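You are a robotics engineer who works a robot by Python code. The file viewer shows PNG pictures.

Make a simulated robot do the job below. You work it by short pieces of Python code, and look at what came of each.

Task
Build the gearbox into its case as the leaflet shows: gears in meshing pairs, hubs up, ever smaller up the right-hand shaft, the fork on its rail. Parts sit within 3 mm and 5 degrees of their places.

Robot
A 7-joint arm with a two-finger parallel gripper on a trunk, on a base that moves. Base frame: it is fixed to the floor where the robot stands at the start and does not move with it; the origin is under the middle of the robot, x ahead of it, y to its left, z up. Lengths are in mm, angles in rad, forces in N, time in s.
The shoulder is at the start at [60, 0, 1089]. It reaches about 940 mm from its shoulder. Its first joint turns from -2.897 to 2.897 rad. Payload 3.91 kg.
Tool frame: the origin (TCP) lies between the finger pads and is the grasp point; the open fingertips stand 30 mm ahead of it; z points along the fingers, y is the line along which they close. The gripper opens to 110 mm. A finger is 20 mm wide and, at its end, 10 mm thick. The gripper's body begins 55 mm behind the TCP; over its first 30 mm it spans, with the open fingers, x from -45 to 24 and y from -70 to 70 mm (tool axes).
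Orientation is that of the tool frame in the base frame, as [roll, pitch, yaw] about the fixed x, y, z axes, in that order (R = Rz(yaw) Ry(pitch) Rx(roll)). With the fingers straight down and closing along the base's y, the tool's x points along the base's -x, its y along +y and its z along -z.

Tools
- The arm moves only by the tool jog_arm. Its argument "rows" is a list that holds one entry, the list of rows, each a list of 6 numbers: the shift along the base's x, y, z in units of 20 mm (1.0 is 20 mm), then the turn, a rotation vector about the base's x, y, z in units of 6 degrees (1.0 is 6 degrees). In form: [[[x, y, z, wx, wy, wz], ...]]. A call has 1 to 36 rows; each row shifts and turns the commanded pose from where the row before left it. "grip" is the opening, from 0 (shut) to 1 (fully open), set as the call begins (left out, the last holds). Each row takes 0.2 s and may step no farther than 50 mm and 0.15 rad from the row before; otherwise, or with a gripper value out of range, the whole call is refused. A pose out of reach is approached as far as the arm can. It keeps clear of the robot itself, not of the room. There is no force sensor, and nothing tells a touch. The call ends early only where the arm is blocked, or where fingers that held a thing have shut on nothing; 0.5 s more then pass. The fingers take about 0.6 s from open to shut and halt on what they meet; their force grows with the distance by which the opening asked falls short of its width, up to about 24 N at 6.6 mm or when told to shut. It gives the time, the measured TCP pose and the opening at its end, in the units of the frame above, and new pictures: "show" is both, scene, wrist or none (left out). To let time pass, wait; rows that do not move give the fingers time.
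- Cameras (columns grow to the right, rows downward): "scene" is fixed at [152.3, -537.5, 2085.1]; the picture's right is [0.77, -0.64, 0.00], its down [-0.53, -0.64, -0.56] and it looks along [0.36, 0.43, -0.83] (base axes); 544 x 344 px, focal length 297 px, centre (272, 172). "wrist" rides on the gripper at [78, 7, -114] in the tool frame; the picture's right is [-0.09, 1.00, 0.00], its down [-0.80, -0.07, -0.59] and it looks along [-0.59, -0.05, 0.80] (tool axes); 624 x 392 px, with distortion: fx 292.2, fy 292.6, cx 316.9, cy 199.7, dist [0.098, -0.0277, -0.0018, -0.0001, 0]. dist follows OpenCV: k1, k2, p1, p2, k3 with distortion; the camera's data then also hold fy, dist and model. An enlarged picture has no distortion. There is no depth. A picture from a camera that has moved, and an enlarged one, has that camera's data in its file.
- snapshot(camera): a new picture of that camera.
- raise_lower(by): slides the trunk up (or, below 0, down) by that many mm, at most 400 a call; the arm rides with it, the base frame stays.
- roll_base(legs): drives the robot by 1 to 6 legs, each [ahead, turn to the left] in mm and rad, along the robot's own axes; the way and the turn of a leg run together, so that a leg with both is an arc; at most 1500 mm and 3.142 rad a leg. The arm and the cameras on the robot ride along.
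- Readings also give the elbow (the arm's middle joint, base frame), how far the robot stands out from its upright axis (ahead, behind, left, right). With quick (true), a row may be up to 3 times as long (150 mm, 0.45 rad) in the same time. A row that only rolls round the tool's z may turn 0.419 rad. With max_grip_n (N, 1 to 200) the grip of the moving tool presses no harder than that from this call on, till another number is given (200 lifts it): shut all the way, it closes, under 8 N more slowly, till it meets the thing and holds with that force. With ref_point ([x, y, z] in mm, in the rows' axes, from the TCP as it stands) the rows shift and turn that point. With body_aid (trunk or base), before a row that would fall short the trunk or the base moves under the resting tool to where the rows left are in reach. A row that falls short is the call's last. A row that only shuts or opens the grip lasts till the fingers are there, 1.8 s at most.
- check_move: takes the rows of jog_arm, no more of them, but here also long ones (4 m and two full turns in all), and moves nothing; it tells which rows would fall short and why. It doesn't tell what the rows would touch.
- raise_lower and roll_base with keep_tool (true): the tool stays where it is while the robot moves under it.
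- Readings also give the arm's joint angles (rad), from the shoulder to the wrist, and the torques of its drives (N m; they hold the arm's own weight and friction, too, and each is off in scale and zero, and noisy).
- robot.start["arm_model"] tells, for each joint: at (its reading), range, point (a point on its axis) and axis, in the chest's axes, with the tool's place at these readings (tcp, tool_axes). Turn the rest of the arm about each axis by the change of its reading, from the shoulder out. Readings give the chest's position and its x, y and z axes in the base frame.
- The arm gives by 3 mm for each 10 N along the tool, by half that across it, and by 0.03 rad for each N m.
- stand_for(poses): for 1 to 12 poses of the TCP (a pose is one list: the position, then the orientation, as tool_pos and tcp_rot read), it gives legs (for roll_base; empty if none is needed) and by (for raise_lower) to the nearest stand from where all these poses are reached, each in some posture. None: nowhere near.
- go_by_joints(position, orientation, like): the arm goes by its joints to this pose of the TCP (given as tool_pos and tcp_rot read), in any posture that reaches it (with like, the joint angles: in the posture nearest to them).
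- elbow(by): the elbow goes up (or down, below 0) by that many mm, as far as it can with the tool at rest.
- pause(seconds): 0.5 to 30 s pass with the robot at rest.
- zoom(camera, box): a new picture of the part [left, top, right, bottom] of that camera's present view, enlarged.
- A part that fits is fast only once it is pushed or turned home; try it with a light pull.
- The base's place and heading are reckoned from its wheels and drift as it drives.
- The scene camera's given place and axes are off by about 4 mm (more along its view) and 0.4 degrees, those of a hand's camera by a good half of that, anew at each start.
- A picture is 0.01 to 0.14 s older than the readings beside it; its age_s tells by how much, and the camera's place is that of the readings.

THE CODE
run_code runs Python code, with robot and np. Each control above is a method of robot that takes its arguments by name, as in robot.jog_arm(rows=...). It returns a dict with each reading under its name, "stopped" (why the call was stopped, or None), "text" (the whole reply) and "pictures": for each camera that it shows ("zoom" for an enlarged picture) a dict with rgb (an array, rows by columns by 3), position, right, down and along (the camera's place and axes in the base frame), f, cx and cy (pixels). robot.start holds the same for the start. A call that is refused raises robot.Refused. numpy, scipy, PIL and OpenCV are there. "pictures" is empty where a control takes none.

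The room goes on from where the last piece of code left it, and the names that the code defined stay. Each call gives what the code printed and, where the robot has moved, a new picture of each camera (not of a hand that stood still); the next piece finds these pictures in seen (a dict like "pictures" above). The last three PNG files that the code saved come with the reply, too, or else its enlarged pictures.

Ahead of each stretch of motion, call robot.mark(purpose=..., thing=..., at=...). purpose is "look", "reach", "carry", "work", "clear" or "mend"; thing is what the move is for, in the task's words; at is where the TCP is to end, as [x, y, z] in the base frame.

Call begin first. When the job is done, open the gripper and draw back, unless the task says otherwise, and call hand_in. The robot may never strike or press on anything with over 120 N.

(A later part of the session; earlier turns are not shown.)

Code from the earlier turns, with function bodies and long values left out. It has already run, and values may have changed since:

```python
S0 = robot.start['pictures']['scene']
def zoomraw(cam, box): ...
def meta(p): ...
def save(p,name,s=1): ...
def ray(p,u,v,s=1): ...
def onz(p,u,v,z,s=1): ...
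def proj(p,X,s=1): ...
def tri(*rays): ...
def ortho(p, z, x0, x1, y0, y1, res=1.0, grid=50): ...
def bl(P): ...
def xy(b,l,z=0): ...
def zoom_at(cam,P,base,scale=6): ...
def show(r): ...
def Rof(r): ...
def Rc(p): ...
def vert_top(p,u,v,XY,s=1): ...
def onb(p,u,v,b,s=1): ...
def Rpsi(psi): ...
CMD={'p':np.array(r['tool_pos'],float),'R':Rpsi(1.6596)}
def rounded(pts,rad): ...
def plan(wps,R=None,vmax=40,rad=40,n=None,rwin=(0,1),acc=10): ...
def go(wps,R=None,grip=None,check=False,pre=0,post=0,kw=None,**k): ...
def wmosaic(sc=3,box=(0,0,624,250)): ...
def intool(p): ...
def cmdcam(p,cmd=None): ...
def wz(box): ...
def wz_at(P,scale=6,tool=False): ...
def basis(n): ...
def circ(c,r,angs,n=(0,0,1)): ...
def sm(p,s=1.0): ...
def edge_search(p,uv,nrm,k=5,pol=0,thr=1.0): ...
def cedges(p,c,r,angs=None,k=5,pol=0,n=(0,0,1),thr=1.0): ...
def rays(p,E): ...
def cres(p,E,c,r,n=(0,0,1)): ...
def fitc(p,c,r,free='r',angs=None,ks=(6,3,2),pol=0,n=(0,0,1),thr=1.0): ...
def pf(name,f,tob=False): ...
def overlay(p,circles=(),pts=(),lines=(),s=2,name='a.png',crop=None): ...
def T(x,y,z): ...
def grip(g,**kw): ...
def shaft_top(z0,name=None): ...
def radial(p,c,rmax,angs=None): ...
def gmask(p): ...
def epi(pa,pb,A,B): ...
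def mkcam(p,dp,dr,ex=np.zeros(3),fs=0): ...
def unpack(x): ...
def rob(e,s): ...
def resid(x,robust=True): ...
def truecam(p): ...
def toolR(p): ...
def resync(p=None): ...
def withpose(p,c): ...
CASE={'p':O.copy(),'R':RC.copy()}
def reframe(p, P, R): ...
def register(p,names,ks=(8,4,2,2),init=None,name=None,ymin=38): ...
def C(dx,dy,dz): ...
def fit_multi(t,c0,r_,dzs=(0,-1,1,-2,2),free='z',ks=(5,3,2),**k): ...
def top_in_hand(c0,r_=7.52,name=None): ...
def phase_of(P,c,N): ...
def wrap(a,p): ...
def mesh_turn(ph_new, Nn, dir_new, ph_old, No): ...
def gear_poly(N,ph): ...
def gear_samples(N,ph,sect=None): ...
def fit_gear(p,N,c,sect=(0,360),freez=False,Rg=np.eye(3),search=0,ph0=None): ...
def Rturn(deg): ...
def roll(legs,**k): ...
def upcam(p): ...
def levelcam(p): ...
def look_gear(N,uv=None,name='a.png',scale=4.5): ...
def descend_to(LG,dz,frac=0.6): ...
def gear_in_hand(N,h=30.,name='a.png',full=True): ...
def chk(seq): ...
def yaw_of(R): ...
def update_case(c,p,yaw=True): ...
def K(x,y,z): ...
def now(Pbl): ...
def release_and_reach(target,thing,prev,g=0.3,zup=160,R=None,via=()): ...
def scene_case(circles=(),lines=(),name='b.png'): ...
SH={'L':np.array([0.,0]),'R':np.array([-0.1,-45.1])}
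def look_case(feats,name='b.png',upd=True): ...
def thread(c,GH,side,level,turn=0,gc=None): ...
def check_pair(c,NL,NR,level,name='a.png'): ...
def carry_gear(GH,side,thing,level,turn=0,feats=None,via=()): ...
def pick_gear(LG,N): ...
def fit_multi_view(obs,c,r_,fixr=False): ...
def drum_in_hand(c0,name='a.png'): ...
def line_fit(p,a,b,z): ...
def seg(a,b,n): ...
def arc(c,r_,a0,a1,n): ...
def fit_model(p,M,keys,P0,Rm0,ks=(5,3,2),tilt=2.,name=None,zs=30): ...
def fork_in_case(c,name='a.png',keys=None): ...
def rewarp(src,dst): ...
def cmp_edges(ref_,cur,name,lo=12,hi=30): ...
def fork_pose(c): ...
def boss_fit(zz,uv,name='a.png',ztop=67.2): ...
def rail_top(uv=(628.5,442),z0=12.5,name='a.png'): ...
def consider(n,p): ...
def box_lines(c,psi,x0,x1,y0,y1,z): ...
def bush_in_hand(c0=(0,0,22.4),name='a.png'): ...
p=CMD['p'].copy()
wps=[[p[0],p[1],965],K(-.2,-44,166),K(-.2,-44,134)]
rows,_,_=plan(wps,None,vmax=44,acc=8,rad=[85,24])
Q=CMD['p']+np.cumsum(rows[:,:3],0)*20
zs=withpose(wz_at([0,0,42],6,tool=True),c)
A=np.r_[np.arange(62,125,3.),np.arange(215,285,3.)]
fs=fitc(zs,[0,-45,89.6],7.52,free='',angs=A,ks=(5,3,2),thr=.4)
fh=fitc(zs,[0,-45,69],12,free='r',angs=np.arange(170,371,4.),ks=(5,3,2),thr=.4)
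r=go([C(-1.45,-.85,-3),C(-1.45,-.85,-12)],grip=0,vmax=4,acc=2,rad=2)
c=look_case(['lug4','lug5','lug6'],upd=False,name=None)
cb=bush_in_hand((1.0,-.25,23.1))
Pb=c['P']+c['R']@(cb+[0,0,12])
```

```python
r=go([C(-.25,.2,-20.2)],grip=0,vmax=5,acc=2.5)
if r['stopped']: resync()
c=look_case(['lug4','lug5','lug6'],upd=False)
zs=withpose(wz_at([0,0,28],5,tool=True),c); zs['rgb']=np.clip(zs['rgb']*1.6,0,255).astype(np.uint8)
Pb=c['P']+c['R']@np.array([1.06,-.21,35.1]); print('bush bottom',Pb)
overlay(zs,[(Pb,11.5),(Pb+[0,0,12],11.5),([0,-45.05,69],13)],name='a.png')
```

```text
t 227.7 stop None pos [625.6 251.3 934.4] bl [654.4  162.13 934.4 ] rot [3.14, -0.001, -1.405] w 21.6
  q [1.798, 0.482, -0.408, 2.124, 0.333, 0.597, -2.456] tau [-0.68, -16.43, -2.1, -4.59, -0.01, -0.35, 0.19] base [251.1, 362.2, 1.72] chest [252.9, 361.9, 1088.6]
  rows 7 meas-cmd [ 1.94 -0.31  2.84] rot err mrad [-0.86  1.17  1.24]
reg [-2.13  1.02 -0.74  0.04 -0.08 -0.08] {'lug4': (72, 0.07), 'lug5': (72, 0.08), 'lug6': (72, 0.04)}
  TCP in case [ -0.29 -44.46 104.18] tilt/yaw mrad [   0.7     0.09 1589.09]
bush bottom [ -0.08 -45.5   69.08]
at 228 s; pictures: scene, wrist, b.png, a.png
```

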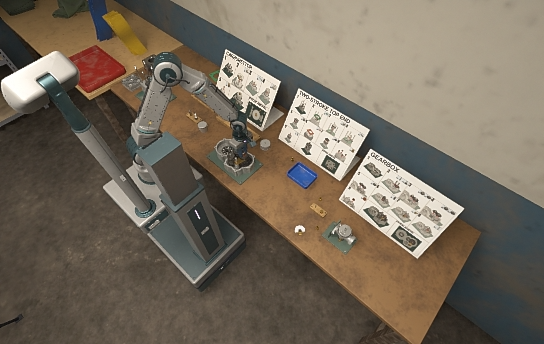

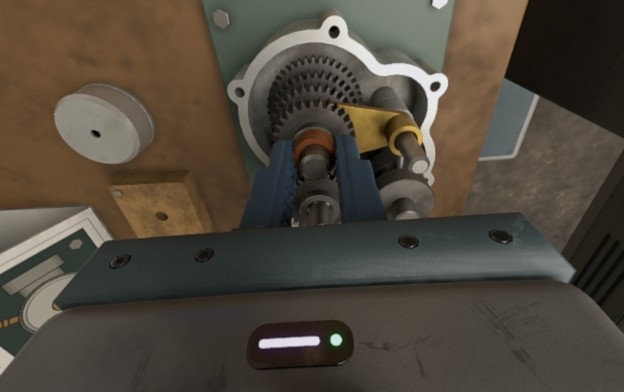

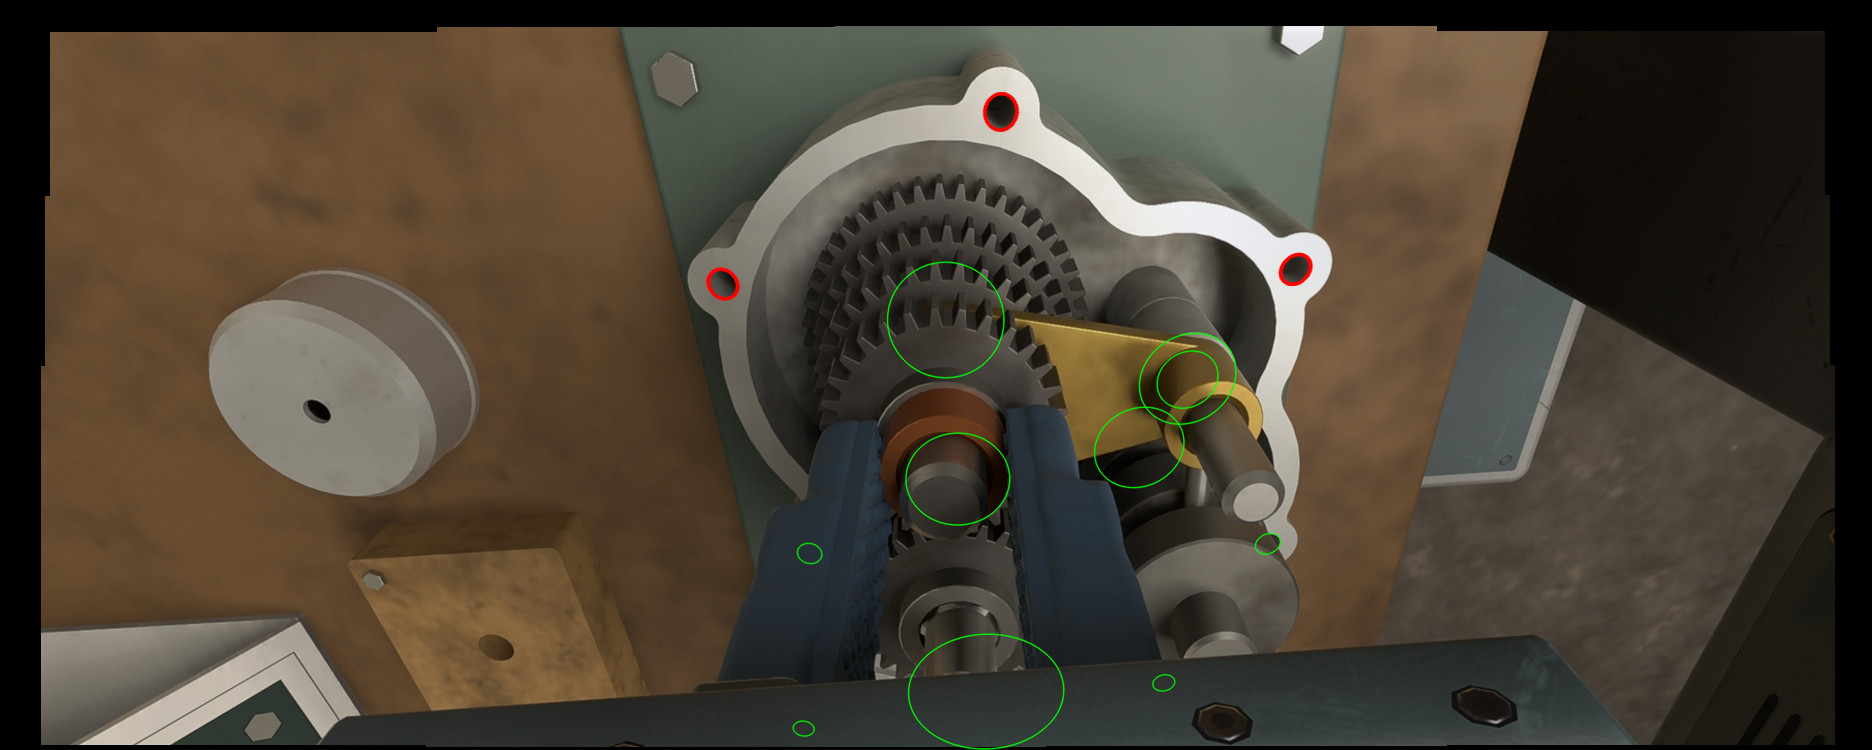

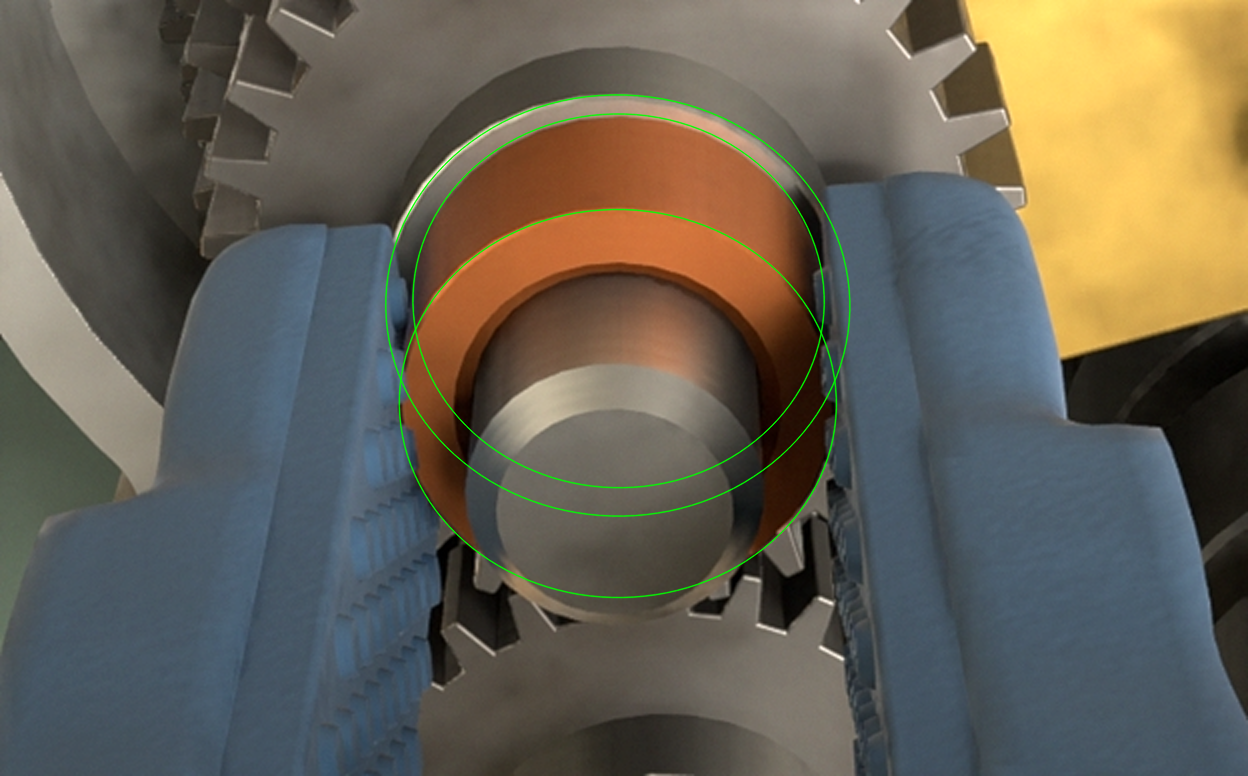

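```python
tgt=C(0,0,125)
robot.mark(purpose='clear',thing='bush',at=[float(v) for v in tgt])
r=go([C(0,0,2.4)],grip=0.32,vmax=3,acc=3,post=2)
print(r['width'])
if r['width']>30 and not r['stopped']:
    r=go([tgt],vmax=30,acc=8)
    if r['stopped']: resync()
c=look_case(['lug4','lug5','lug6'],upd=False,name='a.png')
s_=scene_case([])
```

```text
t 228.4 stop None pos [625.6 251.  934.9] bl [654.36 161.83 934.9 ] rot [3.139, -0.001, -1.406] w 35.7
  q [1.796, 0.48, -0.41, 2.124, 0.332, 0.599, -2.454] tau [-0.85, -19.99, -1.93, -5.77, 0.13, 0.04, 0.14] base [251.1, 362.2, 1.72] chest [253.1, 361.7, 1088.4]
  rows 3 meas-cmd [ 1.94 -0.61  0.94] rot err mrad [-1.02  2.16  0.23]
35.7
t 230.4 stop None pos [ 623.7  252.7 1058.5] bl [ 652.71  163.78 1058.5 ] rot [3.14, -0.001, -1.405] w 35.7
  q [1.693, 0.248, -0.51, 2.019, 0.152, 0.909, -2.297] tau [0.14, -14.83, -0.49, -7.89, 0.18, 0.18, 0.08] base [251.1, 362.2, 1.72] chest [252.9, 361.8, 1088.4]
  rows 8 meas-cmd [0.04 1.09 1.94] rot err mrad [-0.86  1.17  1.24]
reg [-2.53 -1.08 -0.55  0.07  0.5   0.29] {'lug4': (72, 0.06), 'lug5': (72, 0.09), 'lug6': (72, 0.05)}
  TCP in case [ -1.13 -43.91 227.69] tilt/yaw mrad [   0.54   -0.65 1588.86]
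at 230 s; pictures: scene, wrist, a.png, b.png
```

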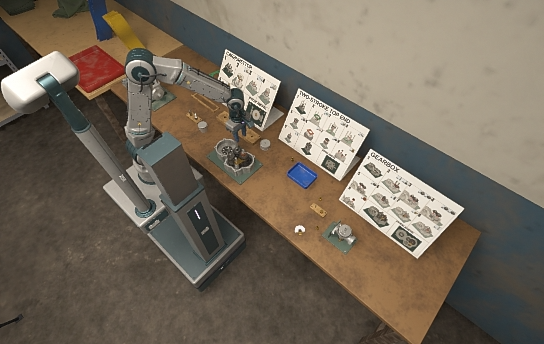

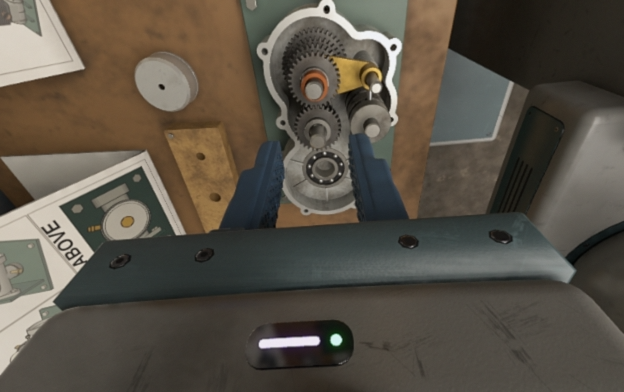

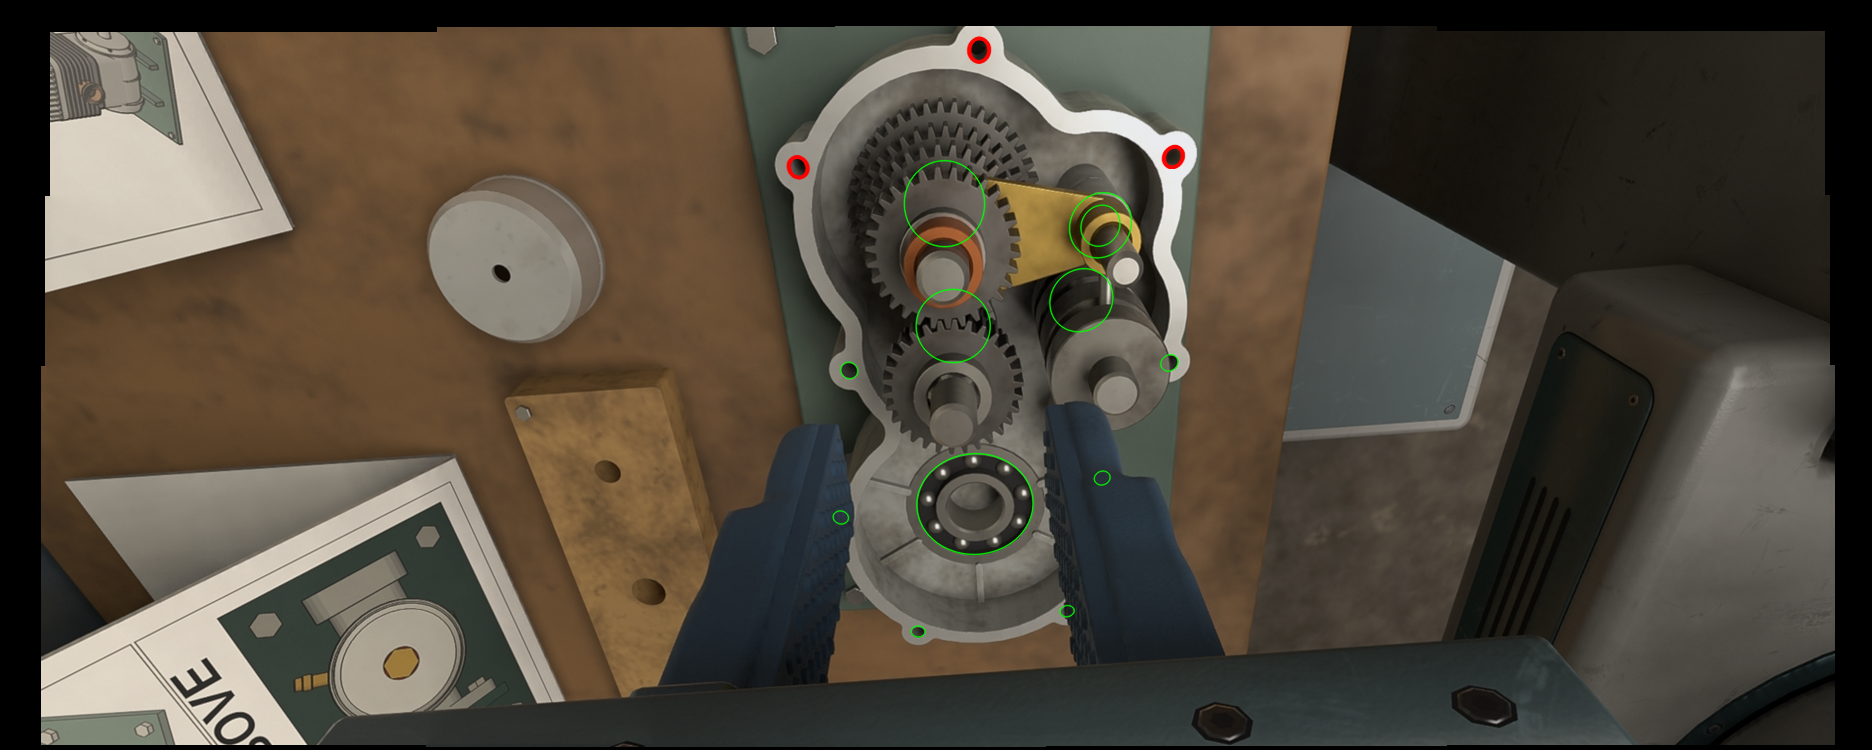

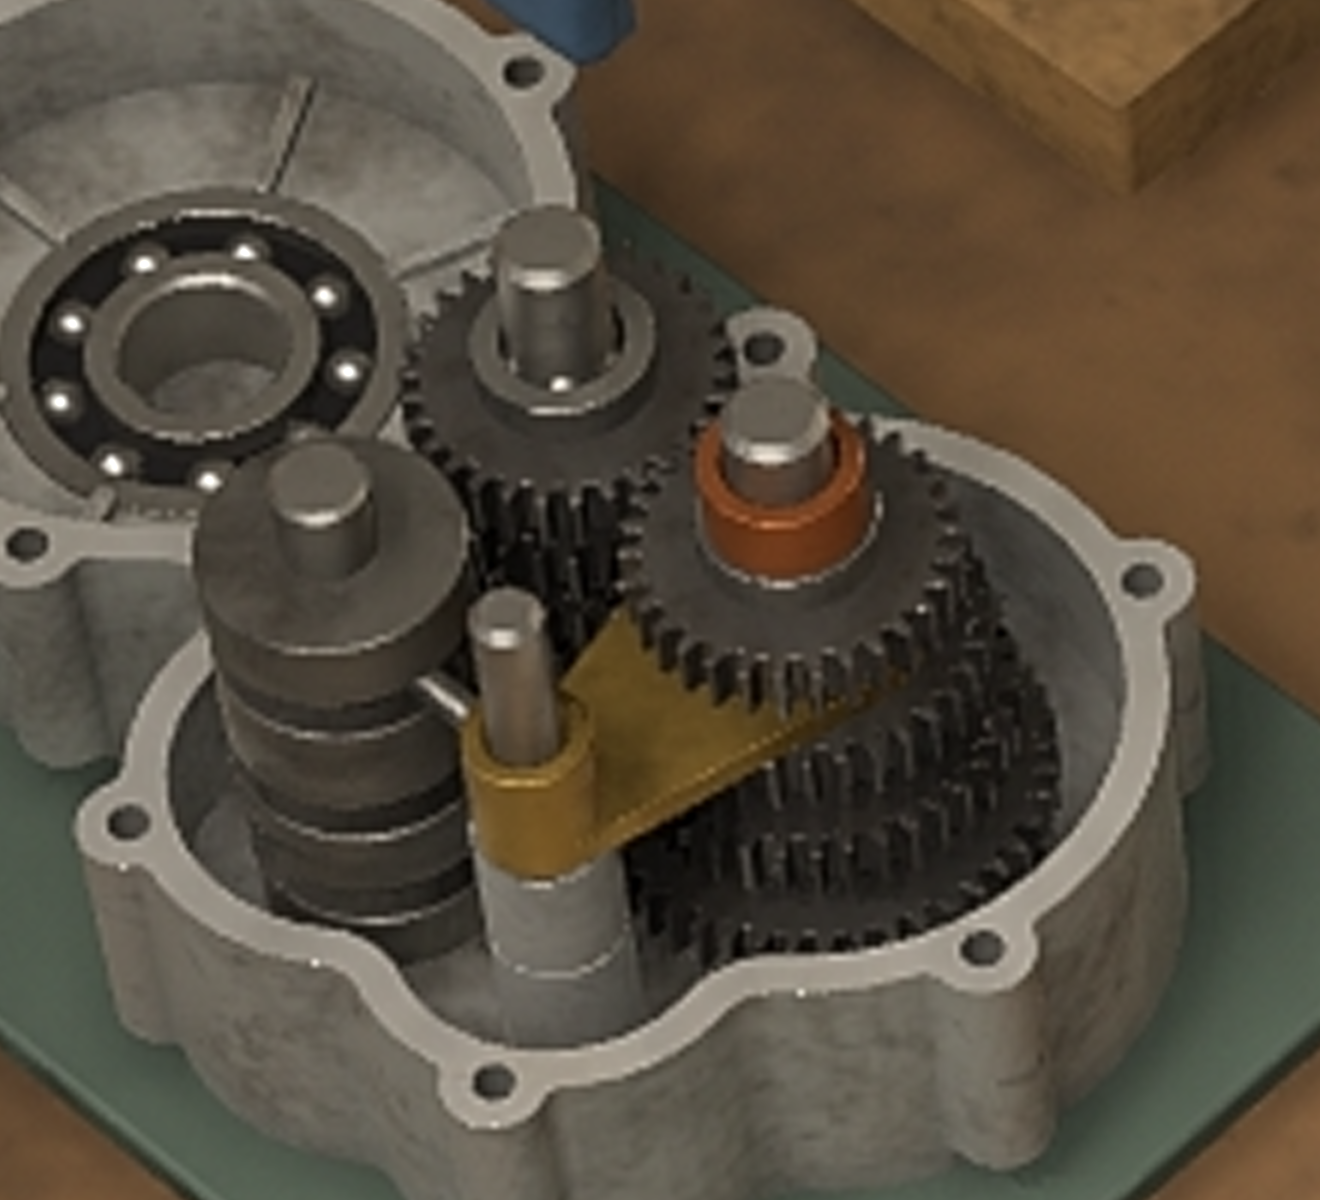

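```python
c=look_case(['lug3','lug4','lug5','lug6','big'],upd=False,name=None)
Pt=c['R'].T@(np.array([-22,-22,70])-c['P'])
zs=withpose(wz_at(Pt,3.4,tool=True),c); zs['rgb']=np.clip(zs['rgb']*1.4,0,255).astype(np.uint8)
cir=[]
for n,(p_,r_) in dict(left_top=([0,0,91.1],6.0),right_top=([0,-45,91.1],6.0),bush=([0,-45,81.0],11.4),left_hub=([0,0,69],12.9),rail=([-50,-45,95.3],3.5),drum=([-50,-7,77],18.9),boss=([-50,-45,67.2],8.9)).items():
    f=fitc(zs,p_,r_,free='r',ks=(4,3,2),thr=.4); pf(n,f); cir.append((p_,r_))
overlay(zs,cir,s=2.5,name='a.png')
zl=zoomraw('scene',[366,208,457,265]); save(zl,'b.png',2.5)
s1=robot.snapshot(camera='scene')['pictures']['scene']
save(np.vstack([S0['rgb'][30:330,60:500],s1['rgb'][30:330,60:500]]),'c.png',2.6)
```

```text
reg [-2.69 -0.26 -0.49 -2.49  0.03  0.19] {'lug3': (72, 0.06), 'lug4': (72, 0.04), 'lug5': (72, 0.1), 'lug6': (72, 0.08), 'big': (72, 0.14)}
  TCP in case [ -1.23 -43.39 227.56] tilt/yaw mrad [  -1.82    1.02 1588.76]
left_top [ 0.1  -0.05 91.1 ] r 5.91 mad 0.020 n 62
right_top [ -0.03 -45.06  91.1 ] r 5.92 mad 0.008 n 86
bush [ -0.02 -45.31  81.  ] r 11.40 mad 0.031 n 83
left_hub [ 0.45 -0.21 69.  ] r 12.95 mad 0.040 n 75
rail [-50.24 -44.98  95.3 ] r 3.56 mad 0.006 n 90
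drum [-49.86  -7.23  77.  ] r 18.47 mad 0.044 n 69
boss [-50.29 -44.92  67.2 ] r 8.89 mad 0.048 n 71
at 230 s; pictures: a.png, b.png, c.png
```

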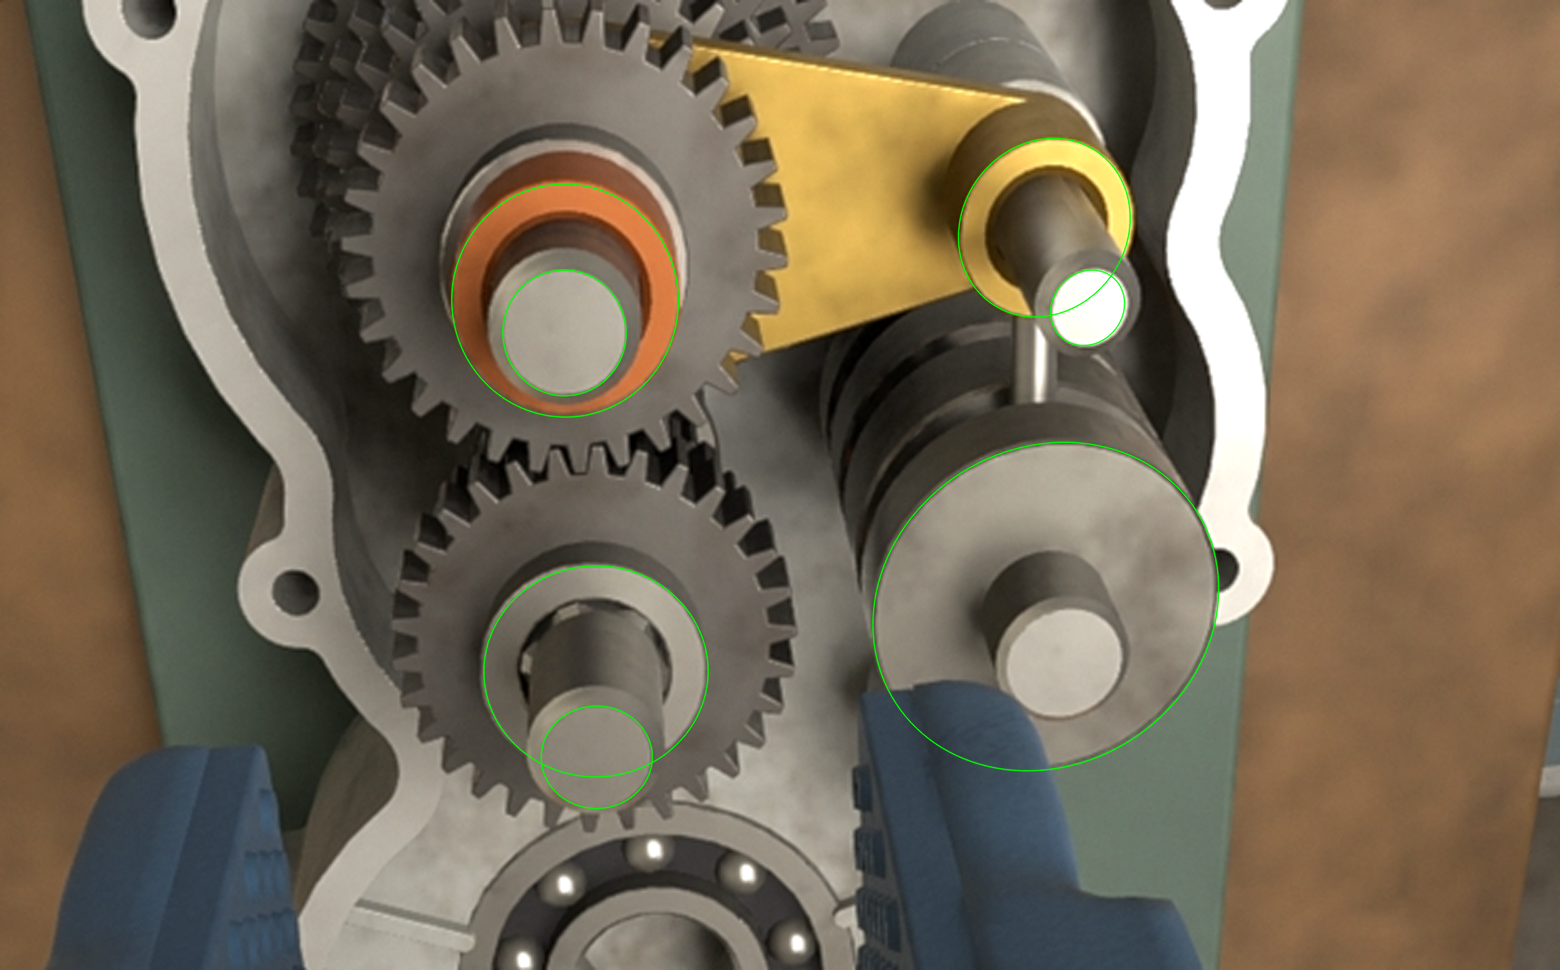

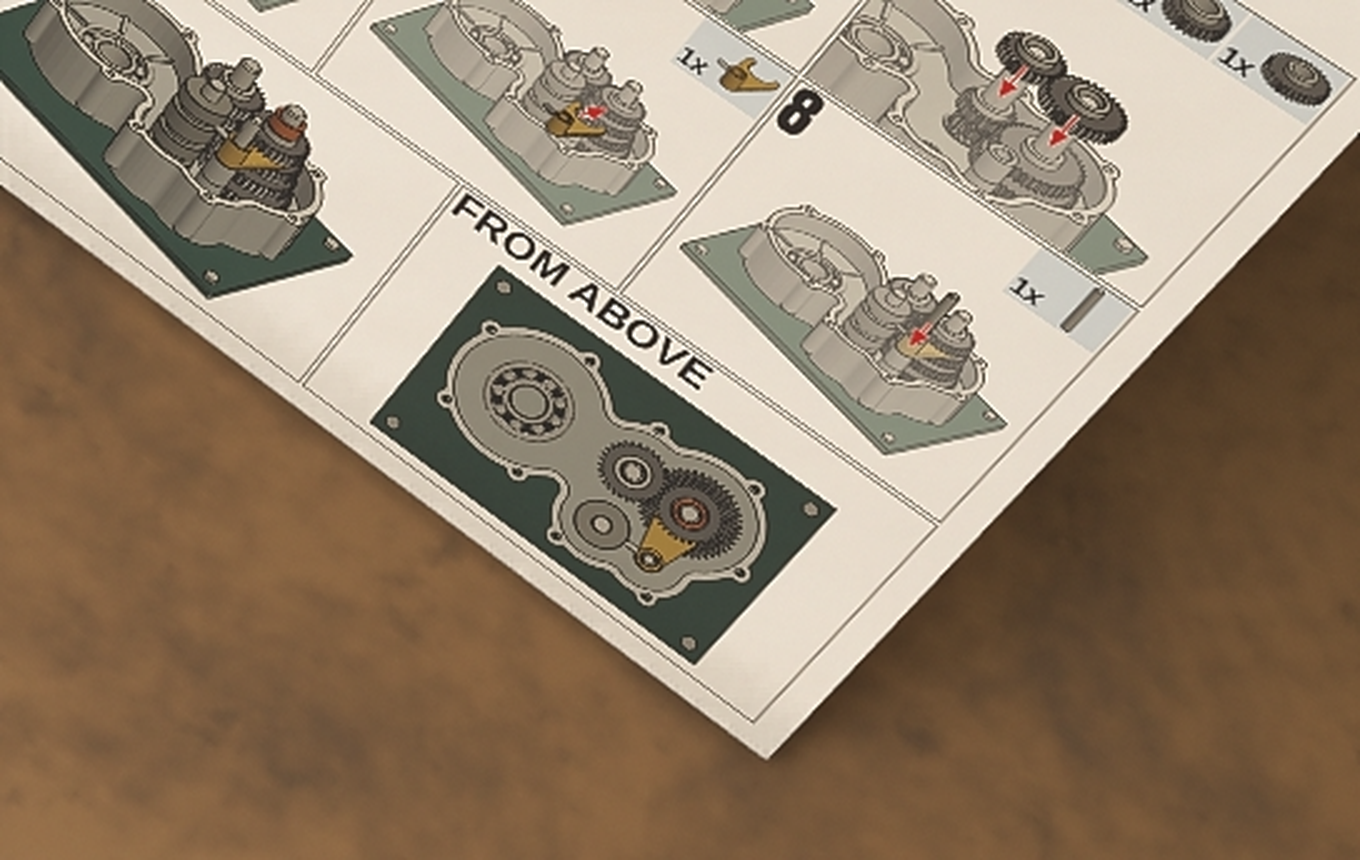

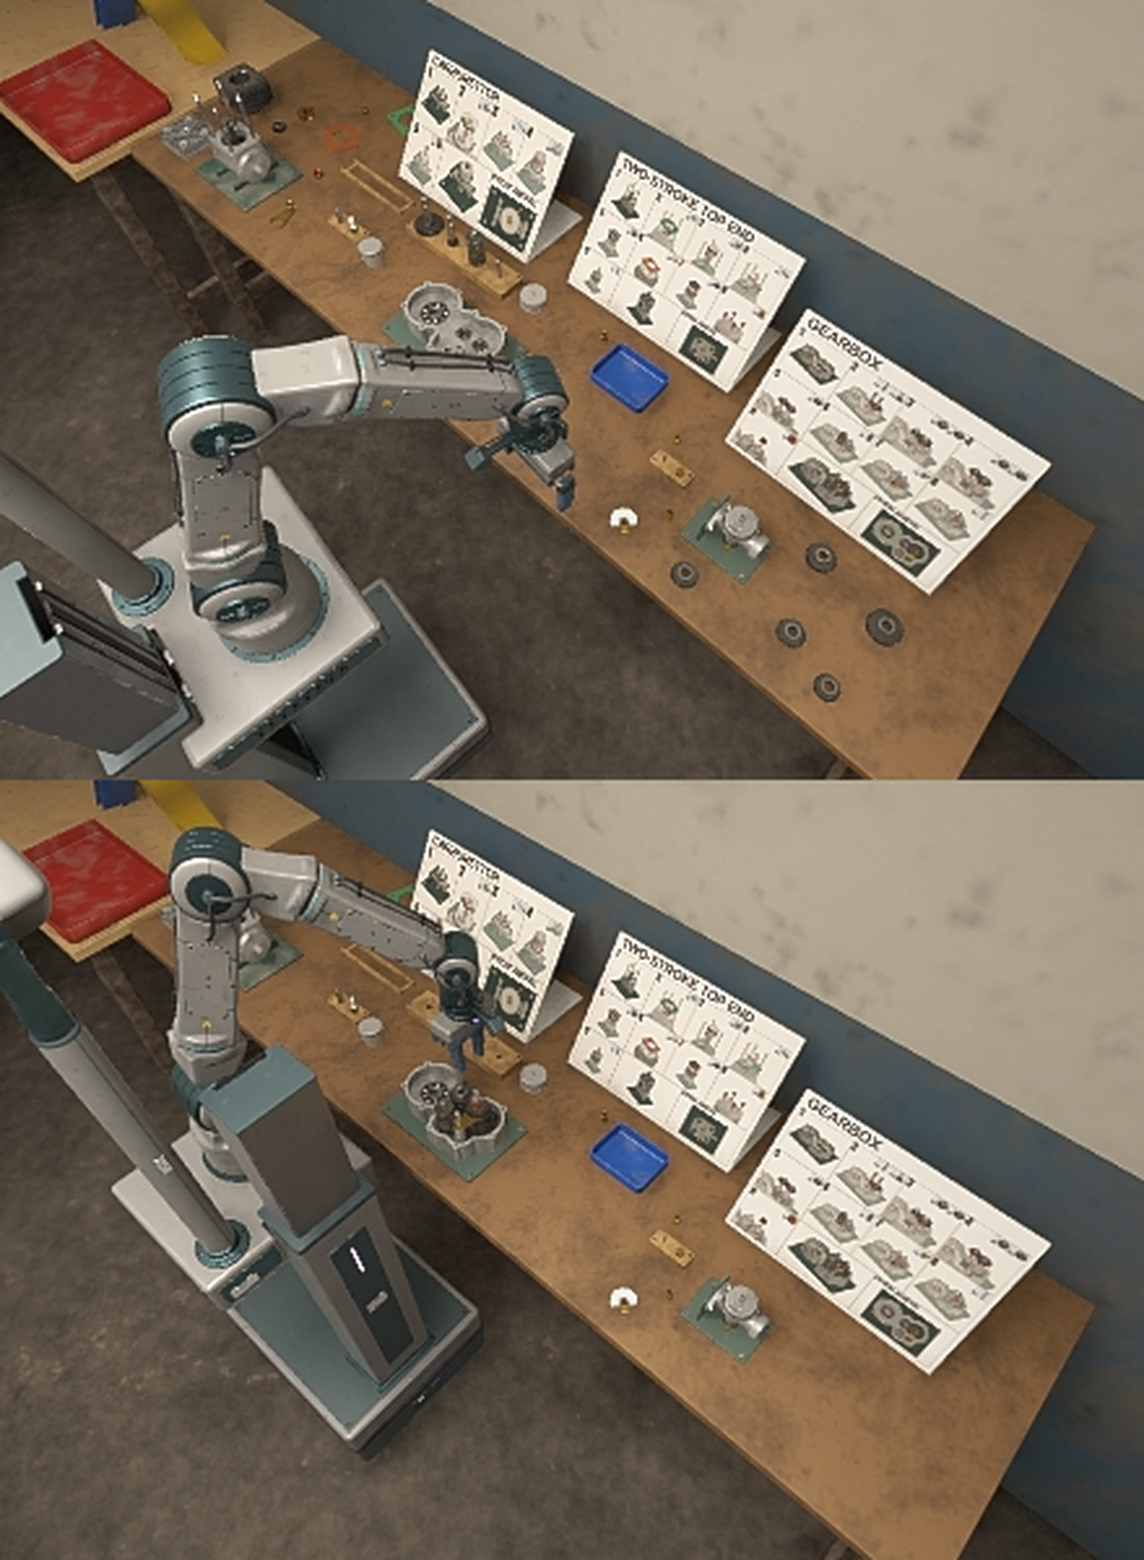

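Request:
hand_in()

```text
Handed in.
```

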